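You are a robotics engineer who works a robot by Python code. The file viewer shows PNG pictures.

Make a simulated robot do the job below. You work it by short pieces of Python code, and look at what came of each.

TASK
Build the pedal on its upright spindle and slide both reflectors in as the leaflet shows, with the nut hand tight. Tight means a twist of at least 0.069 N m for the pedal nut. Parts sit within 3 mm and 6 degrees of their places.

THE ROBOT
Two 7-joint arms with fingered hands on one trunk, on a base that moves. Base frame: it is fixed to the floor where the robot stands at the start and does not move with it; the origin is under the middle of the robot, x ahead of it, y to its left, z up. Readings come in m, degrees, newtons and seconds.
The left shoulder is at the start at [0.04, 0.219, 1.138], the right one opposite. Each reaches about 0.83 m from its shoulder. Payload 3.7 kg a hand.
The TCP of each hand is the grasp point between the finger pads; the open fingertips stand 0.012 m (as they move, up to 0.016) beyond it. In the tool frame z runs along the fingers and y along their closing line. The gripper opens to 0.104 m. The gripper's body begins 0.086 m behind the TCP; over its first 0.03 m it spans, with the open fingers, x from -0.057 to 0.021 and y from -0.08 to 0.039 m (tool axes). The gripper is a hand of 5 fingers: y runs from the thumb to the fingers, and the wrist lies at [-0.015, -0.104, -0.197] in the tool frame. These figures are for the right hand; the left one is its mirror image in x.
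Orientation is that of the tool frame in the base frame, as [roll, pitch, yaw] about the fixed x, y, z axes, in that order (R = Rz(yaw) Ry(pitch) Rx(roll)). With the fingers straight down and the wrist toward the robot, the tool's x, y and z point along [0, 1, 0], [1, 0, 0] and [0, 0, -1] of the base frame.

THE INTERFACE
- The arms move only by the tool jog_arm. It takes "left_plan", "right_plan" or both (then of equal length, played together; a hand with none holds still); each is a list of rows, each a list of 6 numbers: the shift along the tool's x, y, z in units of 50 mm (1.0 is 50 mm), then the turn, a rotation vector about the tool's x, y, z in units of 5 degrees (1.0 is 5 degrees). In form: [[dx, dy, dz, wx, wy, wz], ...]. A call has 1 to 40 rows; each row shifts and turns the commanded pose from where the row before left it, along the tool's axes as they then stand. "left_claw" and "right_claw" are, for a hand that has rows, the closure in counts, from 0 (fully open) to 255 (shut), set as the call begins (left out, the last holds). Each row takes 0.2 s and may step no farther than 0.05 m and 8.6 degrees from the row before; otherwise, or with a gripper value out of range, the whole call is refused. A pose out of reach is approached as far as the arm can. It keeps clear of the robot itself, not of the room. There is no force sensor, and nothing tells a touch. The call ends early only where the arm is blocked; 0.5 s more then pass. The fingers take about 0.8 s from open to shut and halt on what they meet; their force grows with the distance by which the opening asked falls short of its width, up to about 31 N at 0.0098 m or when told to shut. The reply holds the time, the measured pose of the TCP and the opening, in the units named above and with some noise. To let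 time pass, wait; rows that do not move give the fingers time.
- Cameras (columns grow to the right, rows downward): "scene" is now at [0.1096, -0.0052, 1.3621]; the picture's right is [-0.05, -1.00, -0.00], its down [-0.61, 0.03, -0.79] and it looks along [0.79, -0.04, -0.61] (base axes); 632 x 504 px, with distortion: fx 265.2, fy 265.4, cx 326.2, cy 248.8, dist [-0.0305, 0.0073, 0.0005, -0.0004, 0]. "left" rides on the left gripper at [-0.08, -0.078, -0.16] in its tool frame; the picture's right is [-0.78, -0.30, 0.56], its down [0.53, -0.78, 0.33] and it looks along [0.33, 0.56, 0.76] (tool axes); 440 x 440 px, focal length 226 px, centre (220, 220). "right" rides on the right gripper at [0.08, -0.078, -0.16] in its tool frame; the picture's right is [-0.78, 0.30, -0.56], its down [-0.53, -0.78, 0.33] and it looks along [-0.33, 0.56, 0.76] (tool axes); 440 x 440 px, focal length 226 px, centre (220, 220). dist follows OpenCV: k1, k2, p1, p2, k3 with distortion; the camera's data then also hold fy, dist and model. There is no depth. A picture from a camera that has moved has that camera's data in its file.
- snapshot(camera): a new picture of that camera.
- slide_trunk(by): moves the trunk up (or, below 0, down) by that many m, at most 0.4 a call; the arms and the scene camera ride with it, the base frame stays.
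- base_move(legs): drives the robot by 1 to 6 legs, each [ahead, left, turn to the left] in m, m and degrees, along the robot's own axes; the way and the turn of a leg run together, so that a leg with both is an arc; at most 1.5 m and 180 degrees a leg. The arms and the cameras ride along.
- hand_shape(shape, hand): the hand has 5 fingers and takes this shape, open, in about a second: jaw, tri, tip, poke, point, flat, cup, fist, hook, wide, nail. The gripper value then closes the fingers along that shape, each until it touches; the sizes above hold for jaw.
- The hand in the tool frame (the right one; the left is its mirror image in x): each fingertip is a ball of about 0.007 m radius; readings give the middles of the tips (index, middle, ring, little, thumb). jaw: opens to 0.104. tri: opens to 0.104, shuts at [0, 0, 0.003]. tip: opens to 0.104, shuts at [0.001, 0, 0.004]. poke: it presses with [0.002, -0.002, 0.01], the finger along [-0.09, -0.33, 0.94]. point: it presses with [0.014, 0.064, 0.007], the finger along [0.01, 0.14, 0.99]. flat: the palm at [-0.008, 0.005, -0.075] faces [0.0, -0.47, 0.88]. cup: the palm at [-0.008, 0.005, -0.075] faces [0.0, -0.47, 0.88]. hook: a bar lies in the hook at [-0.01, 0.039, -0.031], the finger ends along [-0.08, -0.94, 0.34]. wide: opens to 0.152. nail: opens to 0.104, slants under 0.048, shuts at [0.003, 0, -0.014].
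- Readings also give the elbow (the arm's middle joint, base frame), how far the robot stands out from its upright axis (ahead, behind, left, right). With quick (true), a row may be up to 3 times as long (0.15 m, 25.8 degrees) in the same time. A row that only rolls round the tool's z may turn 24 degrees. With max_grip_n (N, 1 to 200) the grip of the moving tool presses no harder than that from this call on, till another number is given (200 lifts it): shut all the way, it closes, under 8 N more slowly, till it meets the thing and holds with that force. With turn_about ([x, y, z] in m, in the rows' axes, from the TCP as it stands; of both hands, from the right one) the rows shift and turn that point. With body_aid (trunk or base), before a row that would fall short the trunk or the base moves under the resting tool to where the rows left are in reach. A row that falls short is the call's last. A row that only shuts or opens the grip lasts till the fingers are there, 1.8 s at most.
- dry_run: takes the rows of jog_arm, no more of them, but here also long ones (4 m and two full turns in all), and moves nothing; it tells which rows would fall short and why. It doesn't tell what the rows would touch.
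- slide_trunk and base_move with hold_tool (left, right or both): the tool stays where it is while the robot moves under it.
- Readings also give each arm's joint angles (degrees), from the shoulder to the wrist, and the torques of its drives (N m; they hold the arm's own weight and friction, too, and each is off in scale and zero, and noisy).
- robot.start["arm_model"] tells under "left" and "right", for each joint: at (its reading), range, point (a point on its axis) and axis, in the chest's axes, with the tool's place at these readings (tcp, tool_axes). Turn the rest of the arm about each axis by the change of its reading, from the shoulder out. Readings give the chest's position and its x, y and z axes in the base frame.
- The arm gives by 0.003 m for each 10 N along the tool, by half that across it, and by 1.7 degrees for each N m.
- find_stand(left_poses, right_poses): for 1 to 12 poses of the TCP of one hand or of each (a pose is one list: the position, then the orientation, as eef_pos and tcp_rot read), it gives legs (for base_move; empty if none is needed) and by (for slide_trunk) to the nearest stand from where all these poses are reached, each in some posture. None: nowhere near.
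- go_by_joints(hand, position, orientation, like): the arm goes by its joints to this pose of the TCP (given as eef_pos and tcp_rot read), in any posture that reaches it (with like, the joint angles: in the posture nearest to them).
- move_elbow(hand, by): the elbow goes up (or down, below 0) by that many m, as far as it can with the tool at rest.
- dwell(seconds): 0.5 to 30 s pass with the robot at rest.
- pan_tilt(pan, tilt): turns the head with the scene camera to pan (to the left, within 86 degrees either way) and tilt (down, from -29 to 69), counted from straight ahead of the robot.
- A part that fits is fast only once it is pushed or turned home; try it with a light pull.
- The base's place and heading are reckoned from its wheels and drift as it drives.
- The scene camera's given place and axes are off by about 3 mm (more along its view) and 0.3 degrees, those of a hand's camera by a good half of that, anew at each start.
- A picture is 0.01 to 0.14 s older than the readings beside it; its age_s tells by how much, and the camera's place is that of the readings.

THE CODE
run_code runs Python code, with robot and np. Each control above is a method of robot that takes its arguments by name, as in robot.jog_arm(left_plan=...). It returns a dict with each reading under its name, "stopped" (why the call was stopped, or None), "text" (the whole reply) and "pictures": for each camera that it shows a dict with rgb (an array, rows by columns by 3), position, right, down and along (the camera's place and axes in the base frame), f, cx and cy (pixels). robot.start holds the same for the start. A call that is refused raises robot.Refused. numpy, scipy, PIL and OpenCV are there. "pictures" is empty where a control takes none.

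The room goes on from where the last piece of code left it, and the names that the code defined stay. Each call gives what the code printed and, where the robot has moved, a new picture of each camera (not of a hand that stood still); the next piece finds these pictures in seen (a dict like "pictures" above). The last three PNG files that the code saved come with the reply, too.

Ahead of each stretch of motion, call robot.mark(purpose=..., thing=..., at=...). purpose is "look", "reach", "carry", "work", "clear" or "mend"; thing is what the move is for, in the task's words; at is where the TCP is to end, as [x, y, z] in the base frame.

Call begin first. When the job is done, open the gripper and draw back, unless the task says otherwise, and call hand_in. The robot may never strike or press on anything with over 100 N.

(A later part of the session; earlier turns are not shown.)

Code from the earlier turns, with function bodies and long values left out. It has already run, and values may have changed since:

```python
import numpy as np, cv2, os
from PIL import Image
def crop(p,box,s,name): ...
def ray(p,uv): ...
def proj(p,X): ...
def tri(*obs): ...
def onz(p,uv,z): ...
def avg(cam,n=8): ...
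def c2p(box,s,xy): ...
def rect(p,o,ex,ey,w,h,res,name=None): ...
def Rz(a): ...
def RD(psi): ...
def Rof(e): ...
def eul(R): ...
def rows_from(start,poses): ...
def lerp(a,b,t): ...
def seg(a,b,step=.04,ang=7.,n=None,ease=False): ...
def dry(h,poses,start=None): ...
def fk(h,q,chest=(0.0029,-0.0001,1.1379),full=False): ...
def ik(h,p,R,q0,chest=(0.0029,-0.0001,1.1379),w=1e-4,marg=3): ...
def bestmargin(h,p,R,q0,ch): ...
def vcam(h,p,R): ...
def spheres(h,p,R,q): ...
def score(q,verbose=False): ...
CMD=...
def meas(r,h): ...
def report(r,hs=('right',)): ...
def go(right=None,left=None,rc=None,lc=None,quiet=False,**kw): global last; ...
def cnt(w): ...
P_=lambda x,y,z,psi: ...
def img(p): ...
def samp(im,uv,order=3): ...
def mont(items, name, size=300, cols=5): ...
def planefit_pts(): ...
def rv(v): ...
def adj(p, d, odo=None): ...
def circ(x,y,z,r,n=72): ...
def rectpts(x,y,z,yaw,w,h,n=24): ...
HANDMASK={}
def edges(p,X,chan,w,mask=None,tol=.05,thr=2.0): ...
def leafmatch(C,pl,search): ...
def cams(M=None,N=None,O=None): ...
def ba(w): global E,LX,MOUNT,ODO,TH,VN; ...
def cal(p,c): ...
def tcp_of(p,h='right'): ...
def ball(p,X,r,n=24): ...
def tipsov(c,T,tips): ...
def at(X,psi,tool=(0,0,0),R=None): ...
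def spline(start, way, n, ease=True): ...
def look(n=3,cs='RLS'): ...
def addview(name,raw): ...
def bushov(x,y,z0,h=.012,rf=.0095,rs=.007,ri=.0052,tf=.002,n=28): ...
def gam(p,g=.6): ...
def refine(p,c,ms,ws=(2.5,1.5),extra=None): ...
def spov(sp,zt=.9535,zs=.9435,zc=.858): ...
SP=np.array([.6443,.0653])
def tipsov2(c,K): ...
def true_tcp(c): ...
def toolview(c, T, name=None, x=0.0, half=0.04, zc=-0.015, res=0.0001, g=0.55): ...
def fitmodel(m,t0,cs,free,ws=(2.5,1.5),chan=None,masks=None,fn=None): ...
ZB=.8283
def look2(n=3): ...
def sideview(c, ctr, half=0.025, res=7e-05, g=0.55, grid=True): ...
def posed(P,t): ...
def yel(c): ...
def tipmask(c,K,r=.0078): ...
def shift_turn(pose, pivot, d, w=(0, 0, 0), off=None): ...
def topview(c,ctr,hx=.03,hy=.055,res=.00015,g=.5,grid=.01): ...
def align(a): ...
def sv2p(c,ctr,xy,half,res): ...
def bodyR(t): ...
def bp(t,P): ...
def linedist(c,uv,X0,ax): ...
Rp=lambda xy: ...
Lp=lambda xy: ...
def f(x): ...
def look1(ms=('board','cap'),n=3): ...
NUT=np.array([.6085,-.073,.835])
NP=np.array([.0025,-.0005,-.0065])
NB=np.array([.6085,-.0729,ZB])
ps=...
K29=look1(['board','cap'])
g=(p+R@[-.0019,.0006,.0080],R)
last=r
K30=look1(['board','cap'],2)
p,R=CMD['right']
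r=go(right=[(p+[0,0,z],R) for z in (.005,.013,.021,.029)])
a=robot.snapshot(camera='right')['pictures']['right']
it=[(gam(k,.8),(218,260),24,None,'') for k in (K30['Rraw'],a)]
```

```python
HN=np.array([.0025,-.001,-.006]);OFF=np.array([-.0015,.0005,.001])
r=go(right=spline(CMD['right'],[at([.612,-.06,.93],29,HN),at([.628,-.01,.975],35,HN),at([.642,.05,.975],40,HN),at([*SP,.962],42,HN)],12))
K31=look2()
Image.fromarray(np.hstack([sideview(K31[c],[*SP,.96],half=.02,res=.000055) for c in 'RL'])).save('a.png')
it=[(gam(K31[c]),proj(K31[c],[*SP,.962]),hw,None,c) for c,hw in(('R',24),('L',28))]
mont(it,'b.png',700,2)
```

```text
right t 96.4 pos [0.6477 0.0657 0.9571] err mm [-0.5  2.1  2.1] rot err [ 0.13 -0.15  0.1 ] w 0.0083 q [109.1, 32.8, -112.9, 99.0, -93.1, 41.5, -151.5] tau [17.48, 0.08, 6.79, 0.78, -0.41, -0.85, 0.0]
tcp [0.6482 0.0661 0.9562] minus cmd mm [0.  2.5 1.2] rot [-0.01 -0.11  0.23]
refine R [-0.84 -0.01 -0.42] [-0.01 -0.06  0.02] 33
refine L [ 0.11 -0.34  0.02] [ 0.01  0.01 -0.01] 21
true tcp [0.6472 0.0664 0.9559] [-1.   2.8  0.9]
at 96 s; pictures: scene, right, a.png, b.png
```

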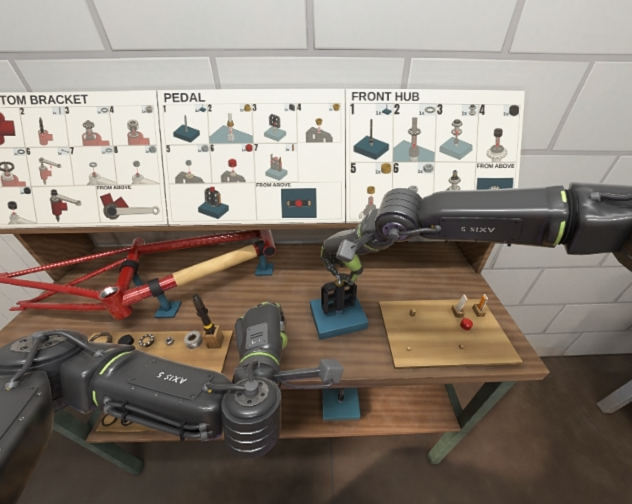

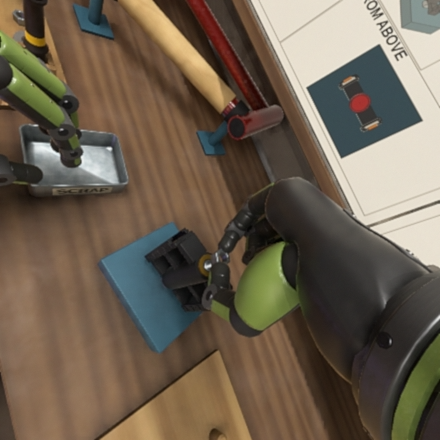

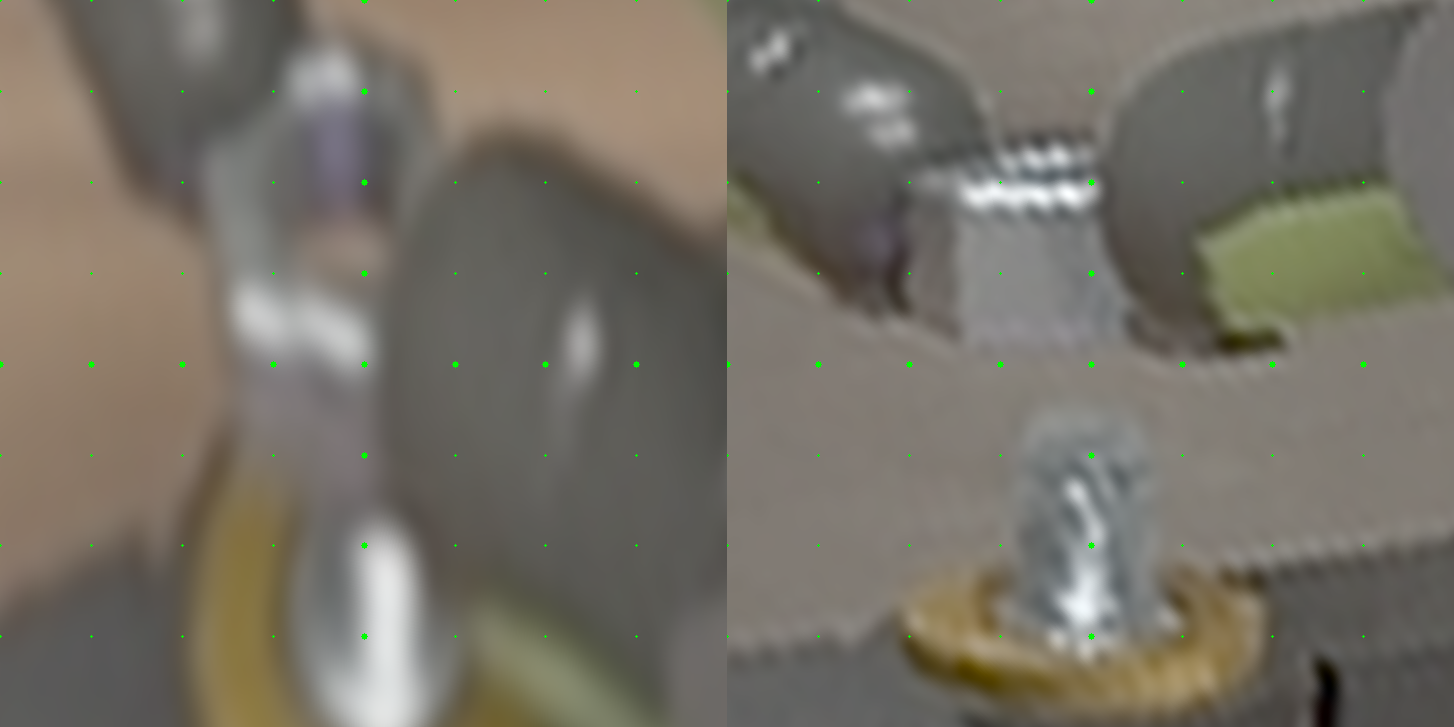

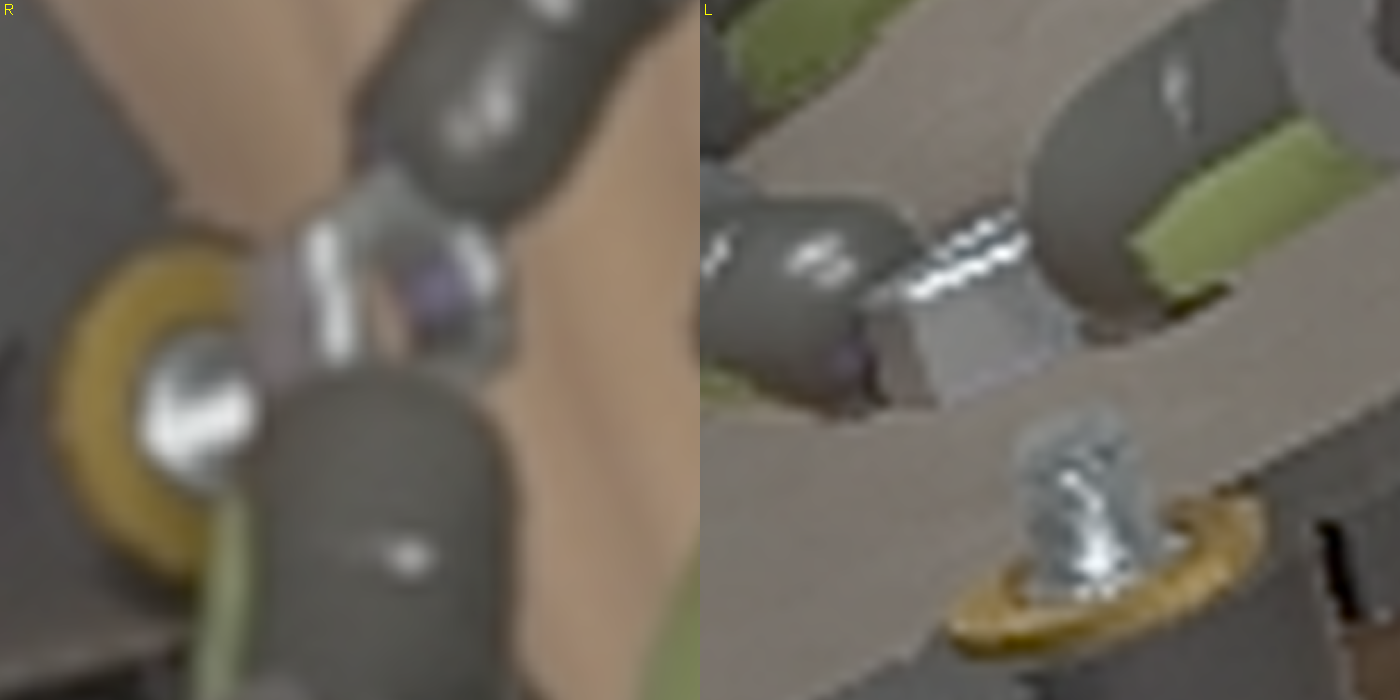

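```python
def hexov(im,c,ang,res,r=.0075,col=(0,255,0)):
    for k in range(6):
        a=np.radians(ang+30+60*k);cv2.circle(im,(int(round(c[0]-r*np.sin(a)/res)),int(round(c[1]-r*np.cos(a)/res))),3,col,-1)
    cv2.circle(im,(int(c[0]),int(c[1])),int(.0041/res),col,1)
a=topview(K31['R'],[*SP,.9704],hx=.018,hy=.018,res=.00005,grid=.005,g=.7);b=topview(K31['R'],[*SP,.9459],hx=.018,hy=.018,res=.00005,grid=.005,g=.7)
hexov(a,(360-36,360+17),42,.00005)
for rr in (.0052,.01): cv2.circle(b,(360+10,360),int(rr/.00005),(0,255,0),1)
Image.fromarray(np.hstack([a,b])).save('a.png')
```

```text
at 96 s; pictures: a.png
```

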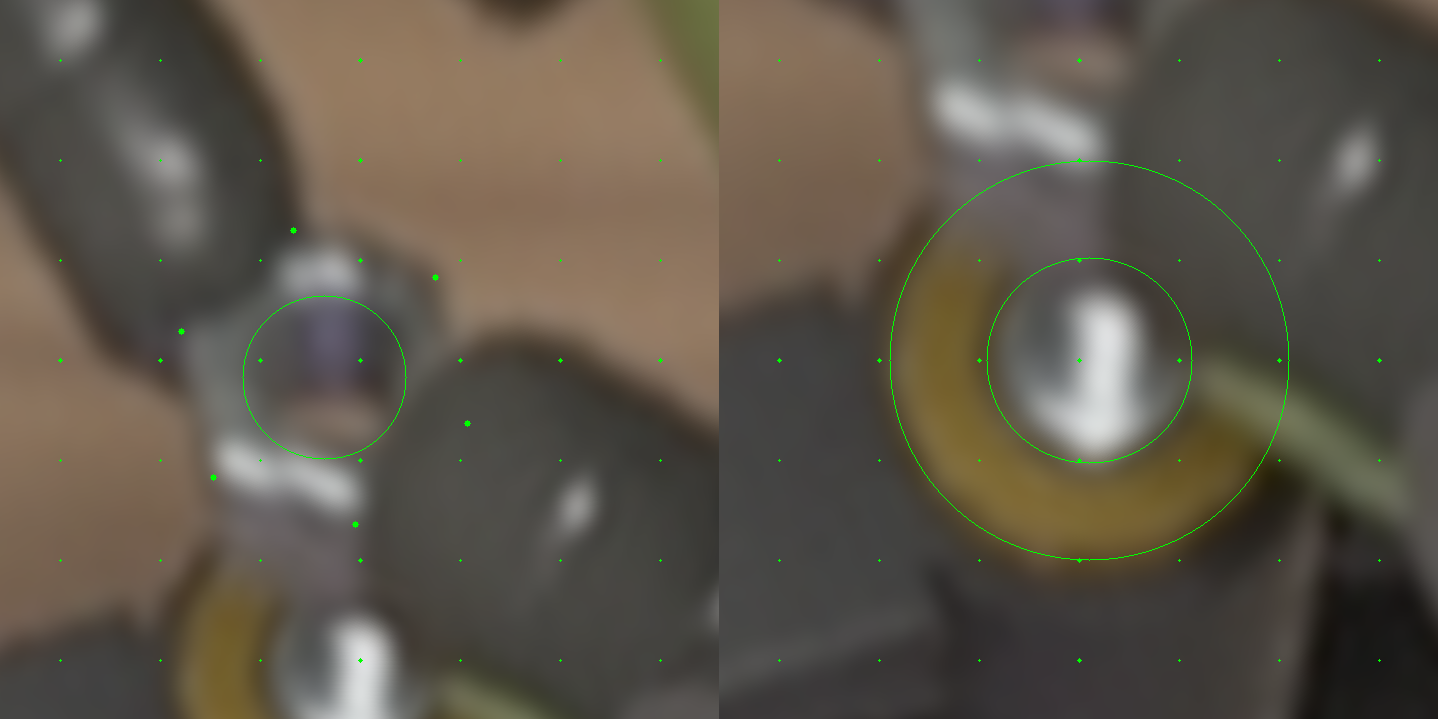

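```python
p,R=CMD['right'];g1=(p+[.0004,-.0025,-.002],R);g2=(g1[0]+[0,0,-.003],R)
r=go(right=[g1,g2])
K32=look2()
Image.fromarray(np.hstack([sideview(K32[c],[*SP,.96],half=.02,res=.000055) for c in 'RL'])).save('a.png')
```

```text
right t 97.0 pos [0.6482 0.0628 0.9526] err mm [-0.4  1.7  2.6] rot err [ 0.2  -0.22  0.1 ] w 0.0083 q [108.6, 33.3, -113.2, 99.2, -93.6, 41.0, -151.6] tau [16.6, 0.16, 6.31, 0.44, -0.34, -0.84, 0.03]
tcp [0.6482 0.0622 0.9525] minus cmd mm [-0.4  1.1  2.5] rot [-0.02 -0.11  0.11]
refine R [-0.49 -0.21 -0.2 ] [ 0.01 -0.03  0.01] 34
refine L [ 0.34 -0.44  0.12] [ 0.02  0.01 -0.02] 23
true tcp [0.6477 0.0626 0.9524] [-0.9  1.5  2.4]
at 97 s; pictures: scene, right, a.png
```

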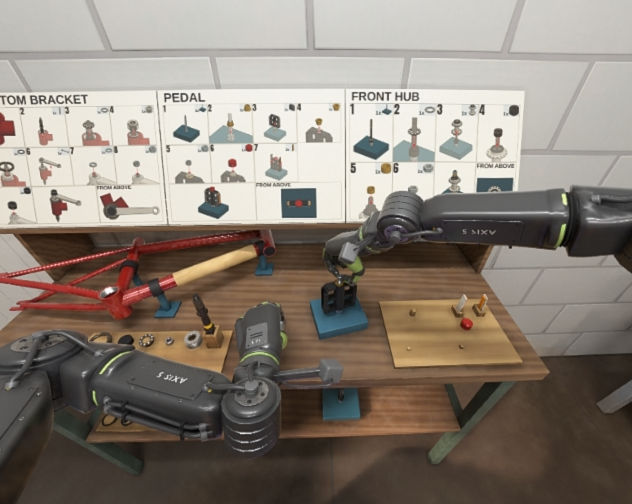

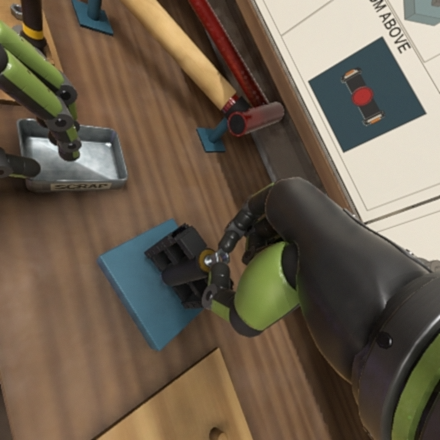

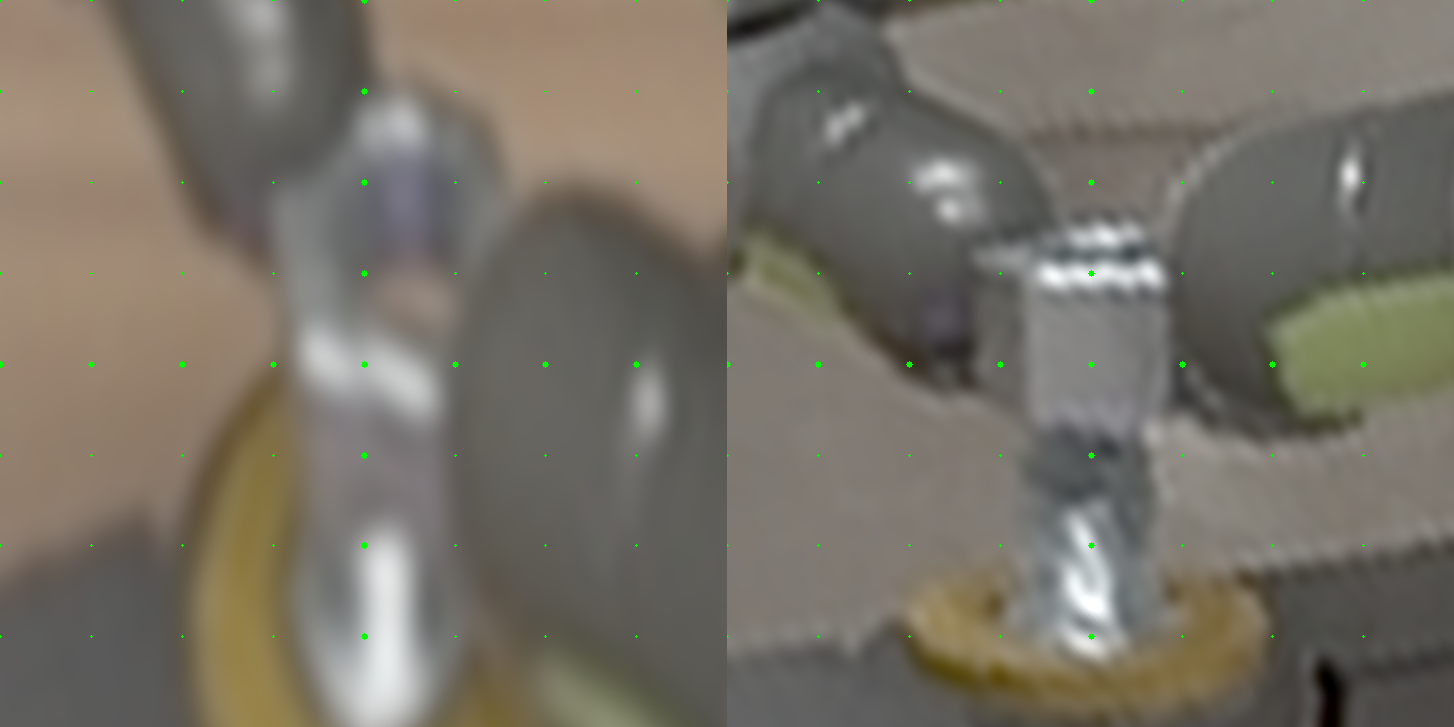

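```python
p,R=CMD['right'];g1=(p+[-.0007,.0011,-.0005],R);g2=(g1[0]+[0,0,-.003],R)
r=go(right=[g1]+seg(g1,g2,n=2))
K33=look2()
Image.fromarray(np.hstack([sideview(K33[c],[*SP,.96],half=.02,res=.000055) for c in 'RL'])).save('a.png')
```

```text
right t 97.8 pos [0.647  0.0652 0.9498] err mm [-0.9  3.   3.3] rot err [ 0.2  -0.22  0.1 ] w 0.0084 q [108.4, 33.1, -113.3, 99.3, -94.3, 40.8, -150.9] tau [14.79, 0.19, 5.27, 0.71, -0.31, -0.56, -0.08]
tcp [0.6457 0.0645 0.9508] minus cmd mm [-2.3  2.3  4.3] rot [ 0.02 -0.02  0.  ]
refine R [ 0.49 -0.32  0.46] [ 0.03  0.04 -0.01] 33
refine L [ 0.29 -0.41  0.03] [ 0.02  0.02 -0.02] 23
true tcp [0.6465 0.0647 0.951 ] [-1.4  2.5  4.5]
at 98 s; pictures: scene, a.png
```

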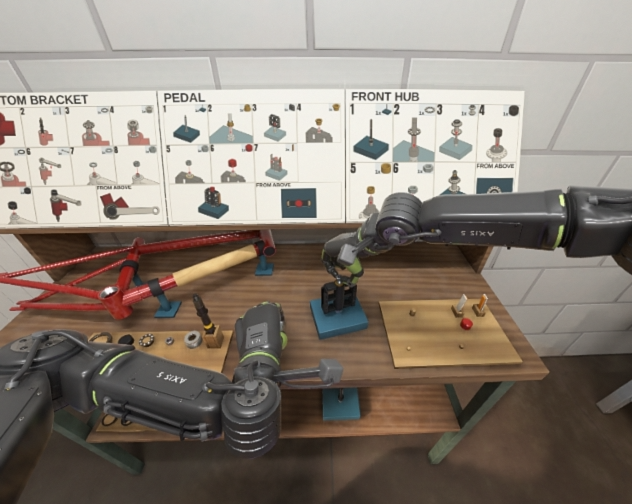

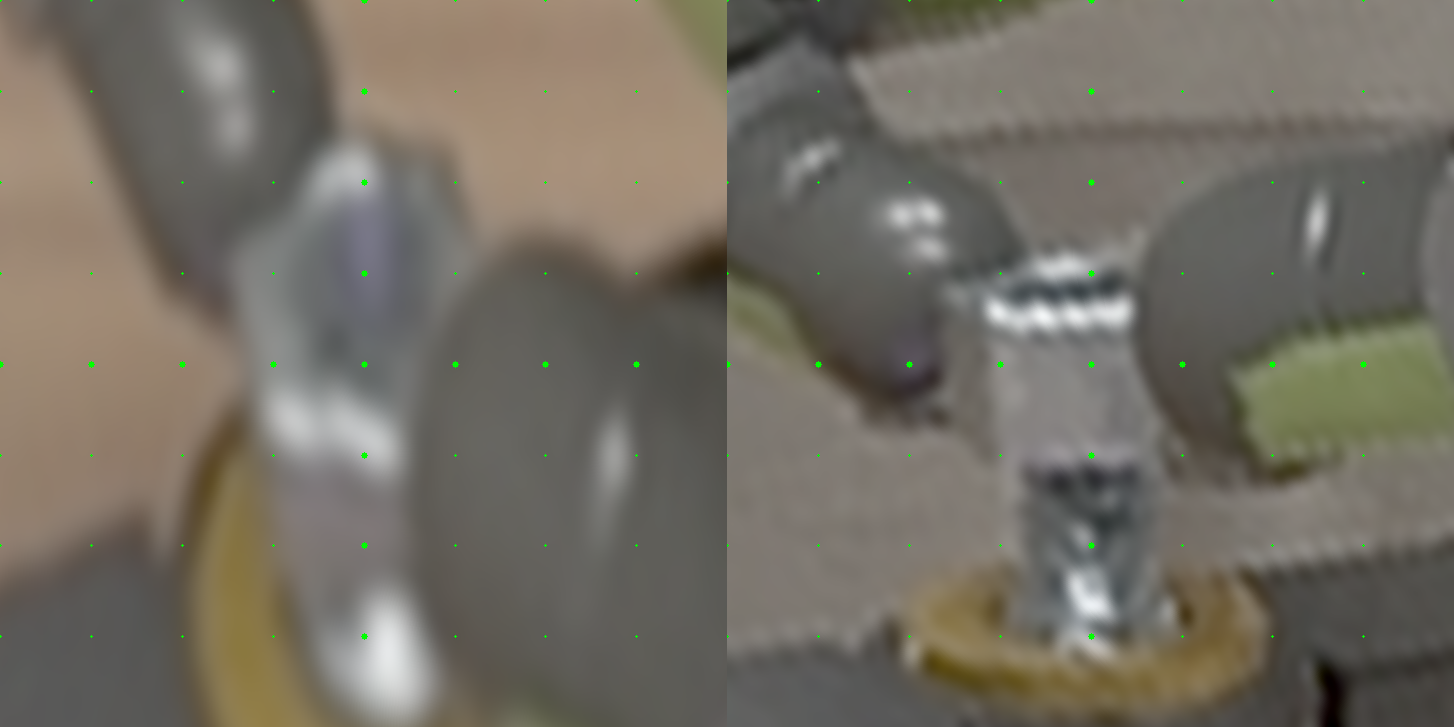

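```python
robot.mark(purpose='work',thing='pedal nut',at=[.642,.064,.949])
HN=np.array([.0027,-.001,-.006])
def piv(pose,tool): return pose[0]+pose[1]@tool
def yaw_of(R): return np.degrees(np.arctan2(R[1,1],R[0,1]))
def turn(c0,c1,a0,a1,n,tool):
    out=[]
    for t in np.arange(1,n+1)/n:
        R=RD(a0+(a1-a0)*t);out.append((np.array(c0)*(1-t)+np.array(c1)*t-R@tool,R))
    return out
c0=piv(CMD['right'],HN);print((c0[:2]-SP)*1000,c0[2])
c1=c0+[.0002,-.0005,-.0002];c2=np.r_[SP+[.0011,-.0012],c0[2]-.0005]
r=go(right=turn(c0,c1,42,32,1,HN)+turn(c1,c2,32,-50,6,HN))
K34=look2()
Image.fromarray(np.hstack([sideview(K34[c],[*SP,.96],half=.02,res=.000055) for c in 'RL'])).save('a.png')
```

```text
[ 1.0662 -1.7514] 0.9525
right t 99.7 pos [0.6437 0.0624 0.9478] err mm [-0.3  0.8  1.8] rot err [-0.06  0.08 -0.2 ] w 0.0085 q [109.5, 8.2, -114.2, 88.4, -99.4, 92.2, -52.8] tau [16.85, 0.57, 5.65, -0.24, -0.66, 0.03, 0.0]
tcp [0.6438 0.0629 0.9486] minus cmd mm [-0.2  1.3  2.6] rot [ 0.04  0.17 -0.16]
refine R [0.34 0.1  0.63] [ 0.    0.03 -0.01] 35
refine L [ 0.09 -0.38  0.08] [ 0.02  0.   -0.01] 22
true tcp [0.6436 0.0622 0.9483] [-0.4  0.6  2.3]
at 100 s; pictures: scene, right, a.png
```

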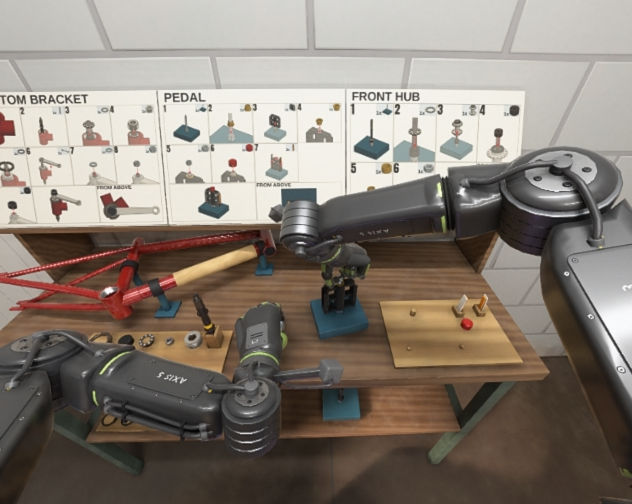

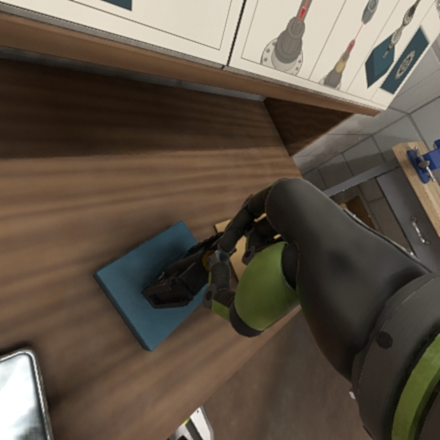

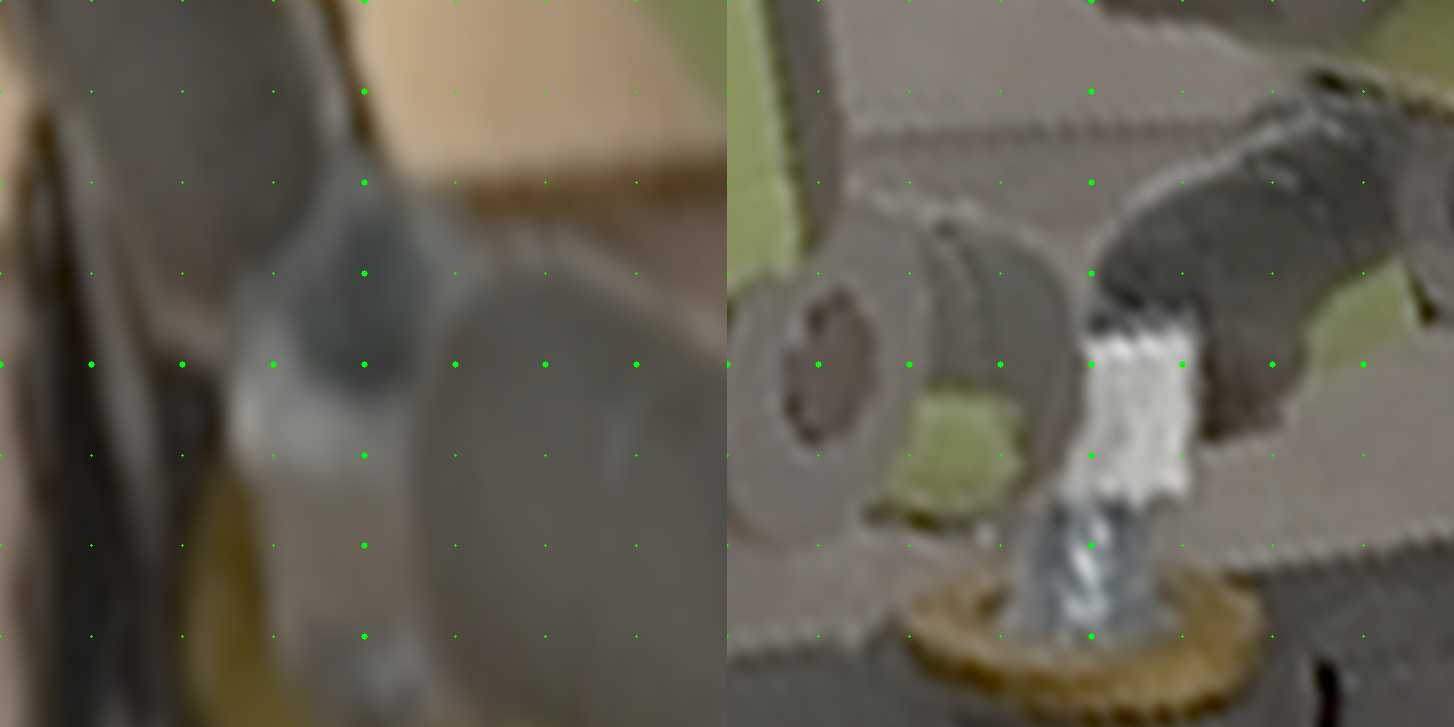

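```python
c0=piv(CMD['right'],HN);c1=np.r_[SP+[.001,-.0005],c0[2]-.0015]
r=go(right=turn(c0,c1,-50,-132,6,HN))
K35=look2()
Image.fromarray(np.hstack([sideview(K35[c],[*SP,.96],half=.02,res=.000055) for c in 'RL'])).save('a.png')
```

```text
right t 101.6 pos [0.6406 0.0691 0.9475] err mm [-2.   3.2  3. ] rot err [-0.21 -0.08 -0.5 ] w 0.0084 q [101.7, -13.3, -129.3, 32.9, -54.5, 115.4, -10.5] tau [19.59, -0.36, 2.33, -1.54, 0.26, -0.05, -0.09]
tcp [0.6409 0.0681 0.9468] minus cmd mm [-1.8  2.2  2.3] rot [-0.06 -0.16 -0.45]
refine R [ 0.02 -0.69  0.27] [0.05 0.01 0.01] 25
refine L [ 0.28 -0.37 -0.02] [ 0.02  0.02 -0.01] 23
true tcp [0.6405 0.0672 0.9469] [-2.1  1.4  2.4]
at 102 s; pictures: scene, right, a.png
```

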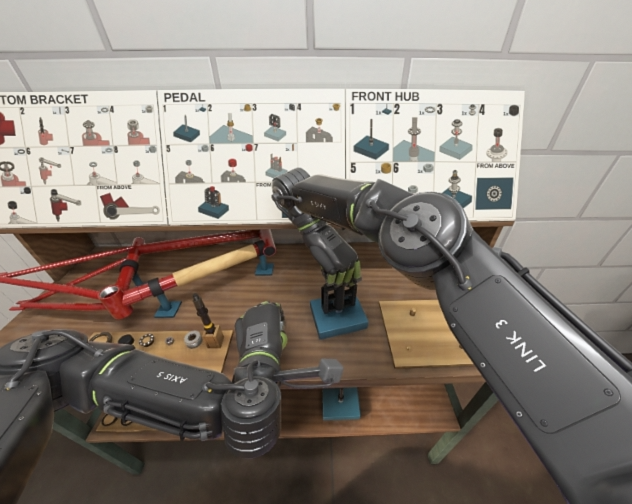

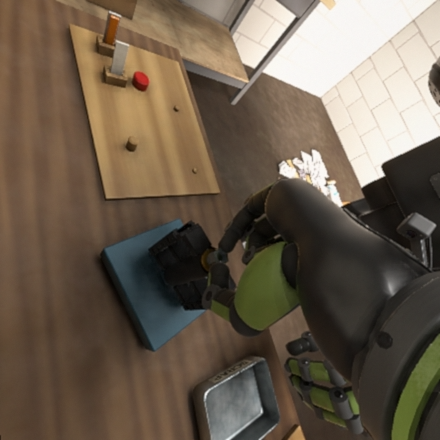

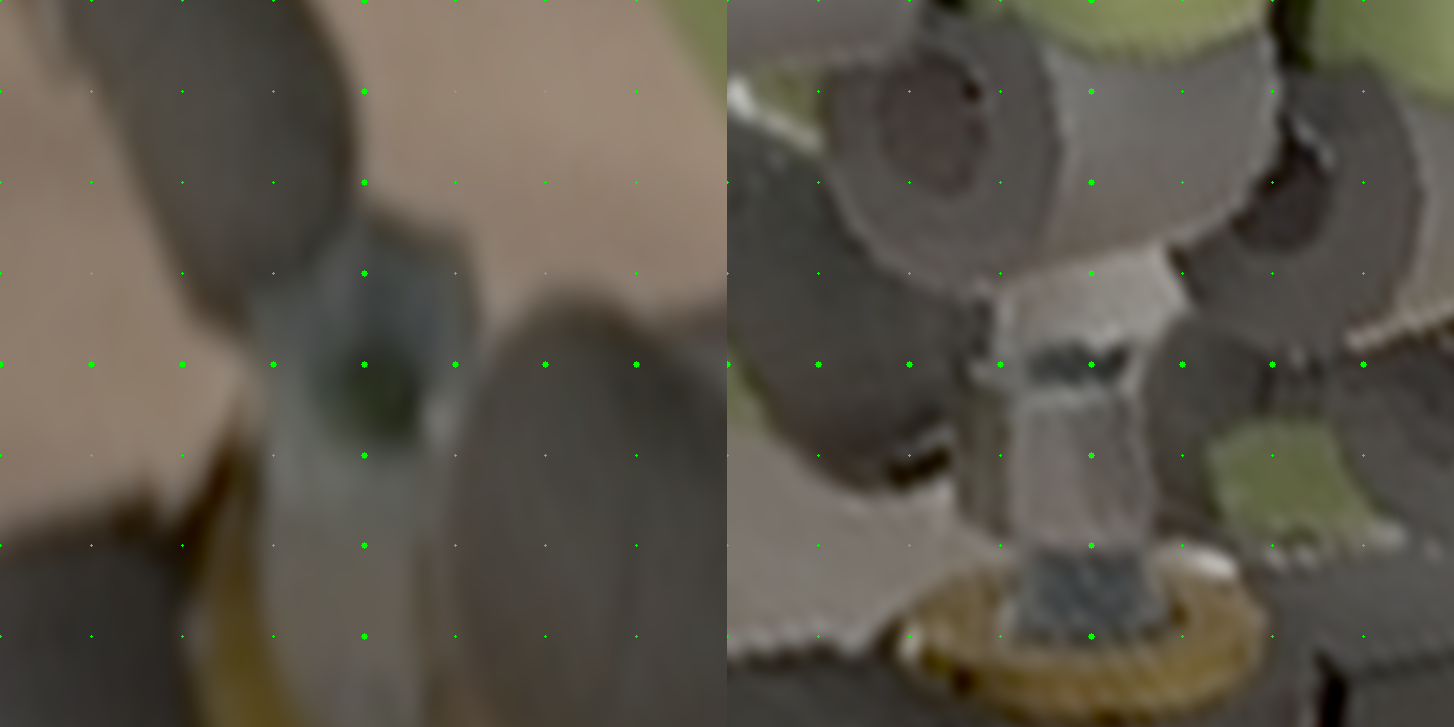

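```python
c0=piv(CMD['right'],HN);c1=np.r_[SP+[.001,-.0015],c0[2]]
r=go(right=[CMD['right']],rc=195)
r=go(right=turn(c0,c1,-132,48,10,HN))
K36=look2()
Image.fromarray(np.hstack([sideview(K36[c],[*SP,.96],half=.02,res=.000055) for c in 'RL'])).save('a.png');print(K36['tips'])
```

```text
right t 103.5 pos [0.6419 0.066  0.9476] err mm [-0.7  0.1  3.1] rot err [-0.07 -0.07 -0.3 ] w 0.0246 q [102.0, -12.8, -129.2, 33.9, -54.7, 115.1, -10.5] tau [19.44, 1.88, 1.91, -0.76, -0.14, 0.67, -0.06]
right t 106.6 pos [0.6458 0.0645 0.9453] err mm [-2.2  1.8  0.8] rot err [ 0.07  0.07 -0.  ] w 0.0245 q [104.3, 34.4, -108.7, 97.5, -90.2, 42.1, -162.4] tau [16.7, -0.88, 6.77, 0.66, -0.25, -0.88, -0.04]
tcp [0.6451 0.0643 0.9461] minus cmd mm [-2.9  1.5  1.6] rot [ 0.04  0.08 -0.04]
refine R [ 0.32 -0.27  0.39] [ 0.02  0.03 -0.  ] 33
refine L [ 0.21 -0.4  -0.06] [ 0.02  0.02 -0.02] 22
true tcp [0.6457 0.0646 0.9462] [-2.2  1.8  1.7]
[[0.0021, 0.0201, -0.0132], [0.0022, -0.0192, -0.0153]]
at 107 s; pictures: scene, right, a.png
```

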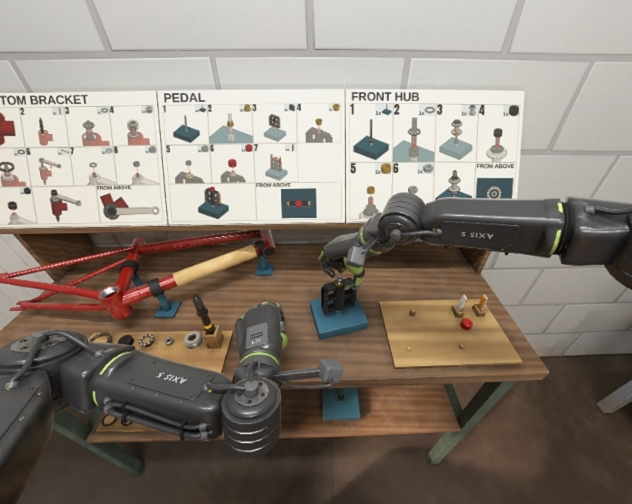

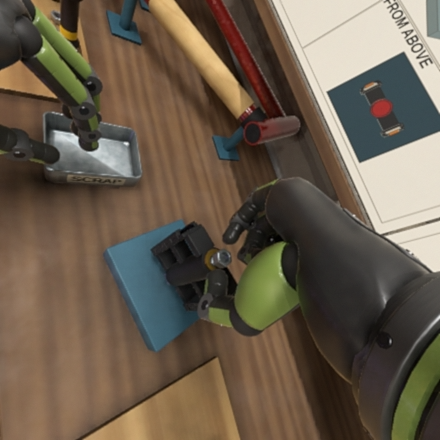

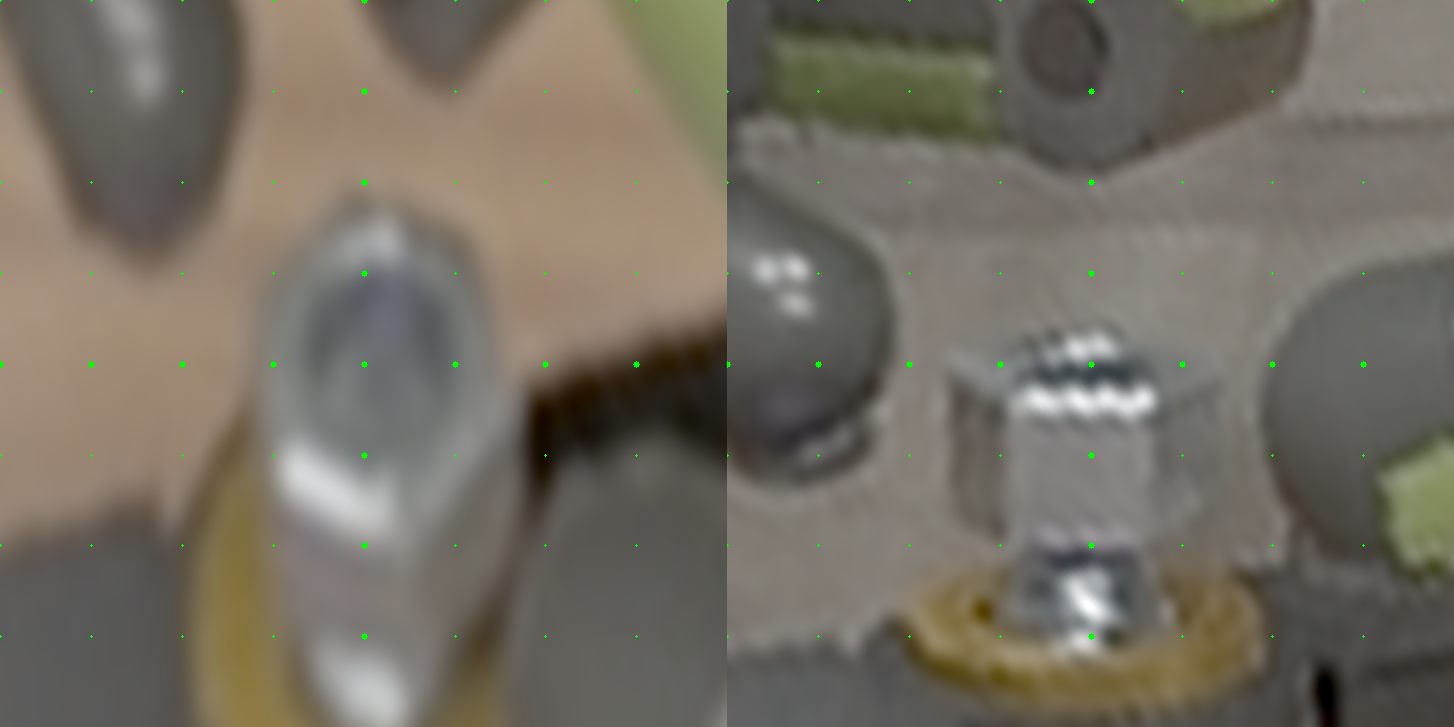

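```python
c0=piv(CMD['right'],HN);c1=np.r_[SP+[.0018,-.0019],c0[2]-.0005]
r=go(right=turn(c0,c1,48,47,1,HN),rc=255,max_grip_n=9,quiet=True)
r=go(right=[CMD['right']],rc=255);print(r['right_fingertips'])
c2=np.r_[SP+[.001,-.001],c1[2]-.0007]
r=go(right=turn(c1,c2,47,-131,11,HN))
K37=look2()
Image.fromarray(np.hstack([sideview(K37[c],[*SP,.96],half=.02,res=.000055) for c in 'RL'])).save('a.png');print(K37['tips'])
```

```text
right t 108.4 pos [0.6473 0.0643 0.9453] err mm [-1.5  2.   1.3] rot err [ 0.14  0.   -0.1 ] w 0.0087 q [104.5, 34.3, -109.0, 97.7, -91.2, 42.1, -160.5] tau [16.18, 0.67, 5.95, 1.29, 0.01, -0.28, -0.07]
[[0.0031, 0.011, -0.0137], [-0.0075, -0.005, -0.055], [-0.0253, -0.0069, -0.0617], [-0.036, -0.0079, -0.0675], [0.0025, -0.0126, -0.0163]]
right t 111.1 pos [0.6398 0.0683 0.9448] err mm [-2.8  3.   1.5] rot err [-0.3   0.26 -0.  ] w 0.0073 q [101.2, -12.2, -126.1, 35.1, -58.0, 115.5, -10.1] tau [19.49, 1.13, 2.7, -0.59, 0.15, 0.97, -0.16]
tcp [0.6411 0.0673 0.9441] minus cmd mm [-1.5  1.9  0.8] rot [-0.18  0.07 -0.02]
refine R [ 0.26 -0.17  0.07] [ 0.01  0.02 -0.  ] 19
refine L [ 0.18 -0.38  0.03] [ 0.02  0.01 -0.02] 22
true tcp [0.6408 0.0671 0.9443] [-1.8  1.8  1. ]
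[[0.0054, 0.0099, -0.0143], [0.0026, -0.0132, -0.0152]]
at 111 s; pictures: scene, right, a.png
```

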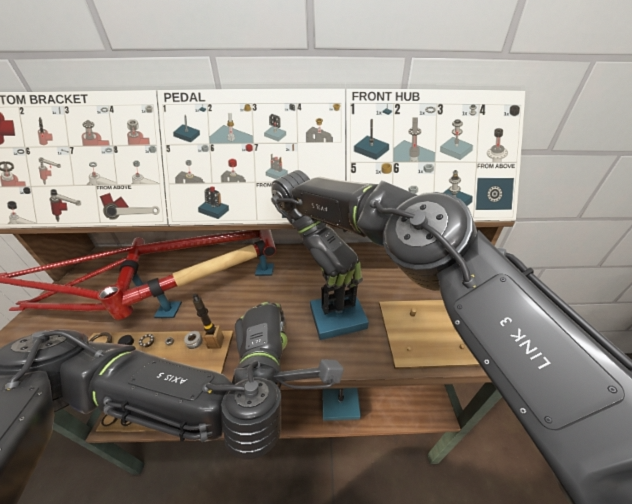

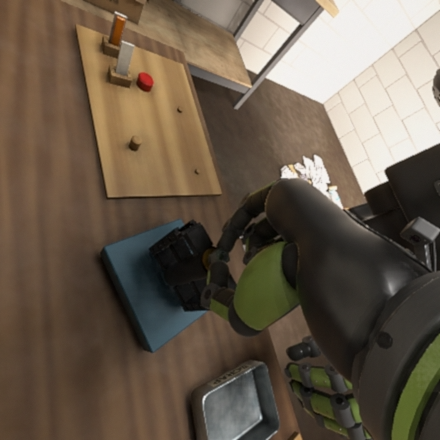

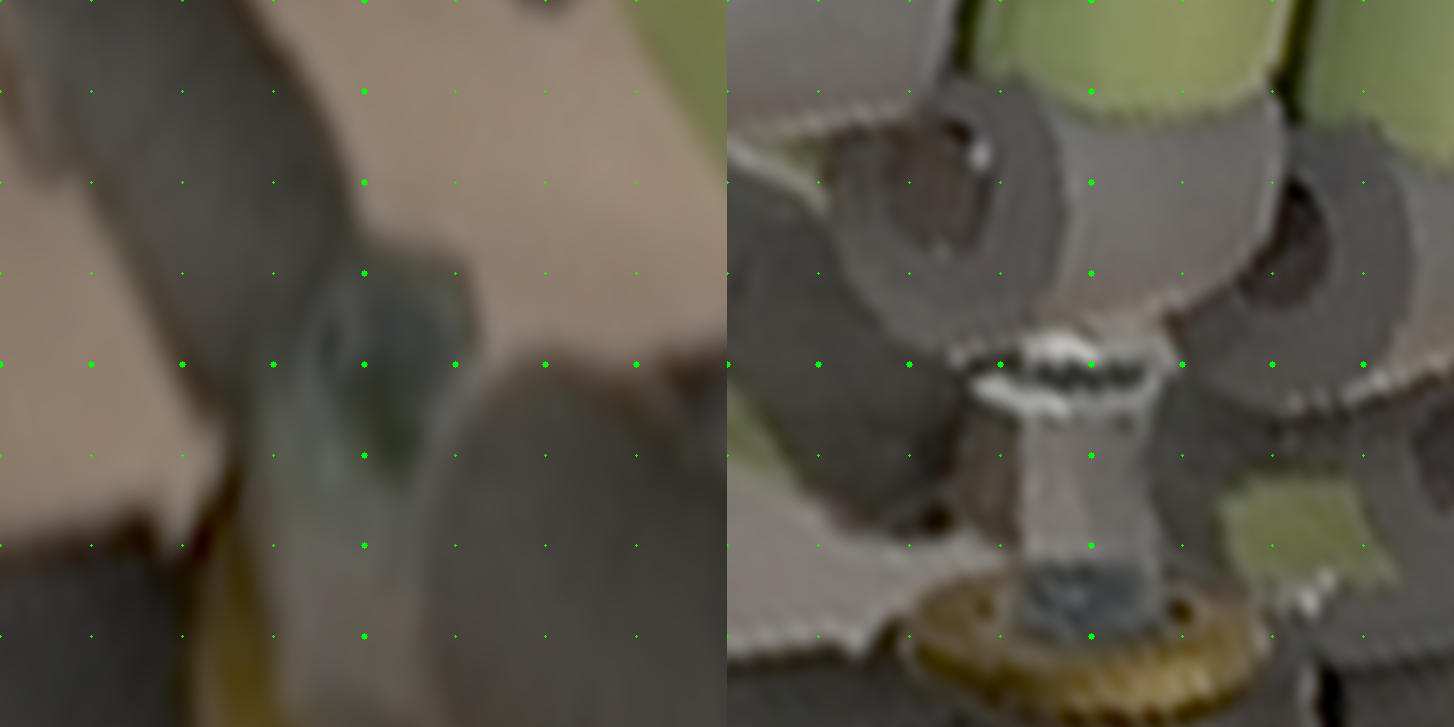

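```python
def Lshot(n=2):
    return refine(cal(avg('left',n),'L'),'L',['base'],extra=HANDMASK['L'])
def nutview(c): return sideview(c,[*SP,.952],half=.013,res=.000055,grid=False)
SHOTS=[]
def eturn(c0,c1,a0,a1,n,tool):
    out=[]
    for t in np.arange(1,n+1)/n:
        t=.6*t+.4*t*t*(3-2*t);R=RD(a0+(a1-a0)*t);out.append((np.array(c0)*(1-t)+np.array(c1)*t-R@tool,R))
    return out
def back(z,a=47):
    c0=piv(CMD['right'],HN);a0=yaw_of(CMD['right'][1])
    go(right=[CMD['right']],rc=200,quiet=True)
    r=go(right=eturn(c0,np.r_[SP+[.0018,-.0019],z],a0,a,10,HN),quiet=True)
    c=Lshot(1);SHOTS.append(nutview(c));return r
def stroke(dz=-.0006,a1=-131,grip=8,n=11):
    r=go(right=[CMD['right']],rc=255,max_grip_n=grip,quiet=True);w=r['right_gripper_width']
    c0=piv(CMD['right'],HN);a0=yaw_of(CMD['right'][1])
    r=go(right=eturn(c0,np.r_[SP+[.0012,-.0016],c0[2]+dz],a0,a1,n,HN),quiet=True)
    p,R=meas(r,'right');print('t',r['clock'],'w',w,r['right_gripper_width'],'err',((p-CMD['right'][0])*1000).round(1),'z',p[2],'yawerr',round(yaw_of(R)-a1,1),'tau',r['right_joint torques'],r['right_fingertips'][0],r['right_fingertips'][4]);return r
z=piv(CMD['right'],HN)[2];print(z)
for i in range(3):
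    r=back(z+.0002)
    if r['stopped']:break
    r=stroke()
    if r['stopped']:break
    z=piv(CMD['right'],HN)[2]-.0002
r=back(z+.0002)
Image.fromarray(np.hstack(SHOTS)).save('a.png')
```

```text
0.9493000000000001
refine L [ 0.12 -0.38 -0.02] [ 0.02  0.01 -0.02] 21
t 120.5 w 0.0091 0.0081 err [-0.7  2.3  2. ] z 0.9449 yawerr -0.4 tau [18.58, 1.58, 1.07, -1.8, -0.64, 0.08, -0.03] [0.0033, 0.0111, -0.0127] [0.0023, -0.0126, -0.0152]
refine L [ 0.12 -0.37 -0.  ] [ 0.02  0.01 -0.02] 21
t 130.0 w 0.0095 0.0073 err [0.6 2.  1.3] z 0.9436 yawerr -0.2 tau [19.41, 1.49, 1.86, -1.46, -0.38, 0.5, -0.05] [0.0043, 0.0105, -0.0132] [0.0016, -0.0127, -0.0162]
refine L [ 0.13 -0.44 -0.02] [ 0.02  0.01 -0.02] 21
t 139.4 w 0.0091 0.009 err [-1.4  2.4  2.7] z 0.9444 yawerr -0.1 tau [18.47, 1.37, 1.7, -1.38, -0.54, -0.11, 0.05] [0.0027, 0.0111, -0.0123] [0.0016, -0.0135, -0.0161]
refine L [ 0.17 -0.41 -0.  ] [ 0.02  0.01 -0.02] 21
at 144 s; pictures: scene, right, a.png
```

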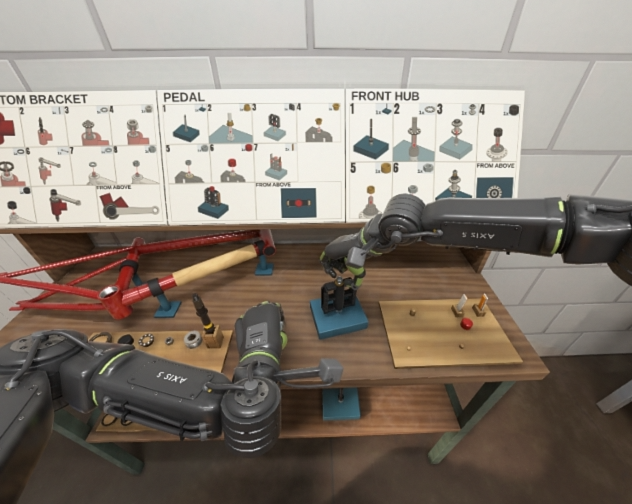

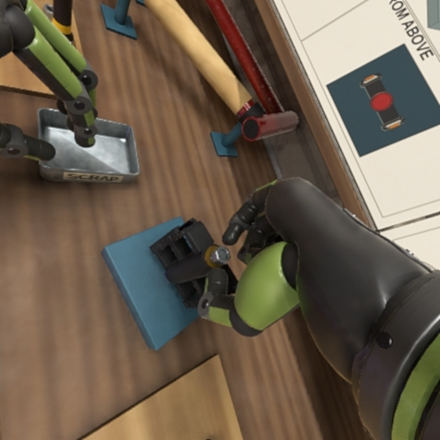

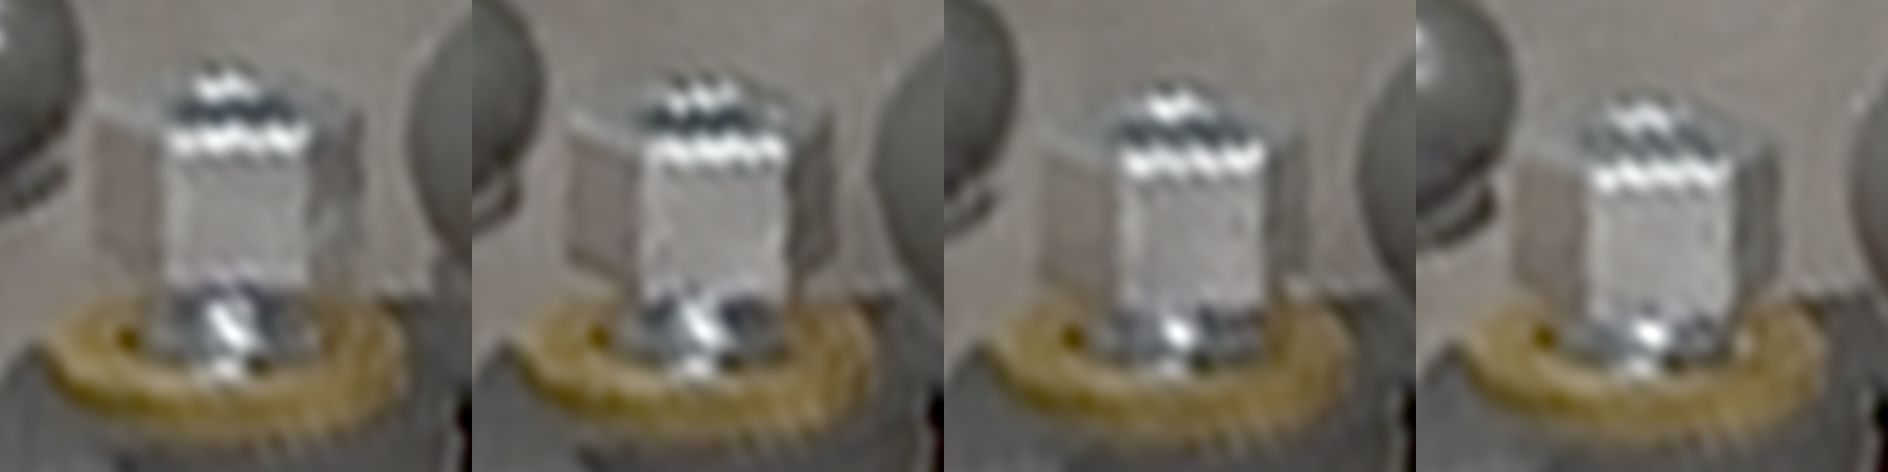

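```python
SHOTS=SHOTS[-1:];print(piv(CMD['right'],HN))
for i in range(3):
    r=stroke(dz=-.0005)
    if r['stopped']:break
    r=back(max(piv(CMD['right'],HN)[2],.9460))
    if r['stopped']:break
Image.fromarray(np.hstack(SHOTS)).save('a.png');print(piv(CMD['right'],HN),last['right_eef_pos'])
```

```text
[0.6461 0.0634 0.9477]
t 147.8 w 0.0118 0.01 err [-1.5 -0.3  2. ] z 0.9432 yawerr -0.0 tau [18.63, 2.86, 0.52, -1.64, -0.96, 1.17, 0.12] [0.0038, 0.0107, -0.015] [0.0015, -0.0128, -0.015]
refine L [ 0.19 -0.4  -0.04] [ 0.02  0.01 -0.02] 22
t 156.4 w 0.0108 0.0069 err [-0.7  2.6  1.4] z 0.9421 yawerr -0.0 tau [20.18, 1.68, 1.78, -1.97, -0.66, 0.31, -0.08] [0.0051, 0.0095, -0.0124] [0.0026, -0.0135, -0.0157]
refine L [ 0.21 -0.36  0.02] [ 0.02  0.01 -0.01] 22
t 165.6 w 0.0084 0.0075 err [-1.8  2.7  1.3] z 0.9415 yawerr -0.0 tau [20.86, 2.66, 0.85, -1.16, -0.95, 0.99, 0.14] [0.0028, 0.0097, -0.013] [0.0027, -0.0124, -0.0163]
refine L [ 0.14 -0.34 -0.03] [ 0.01  0.01 -0.02] 21
[0.6461 0.0634 0.9462] [0.6492, 0.0619, 0.9417]
at 170 s; pictures: scene, a.png
```

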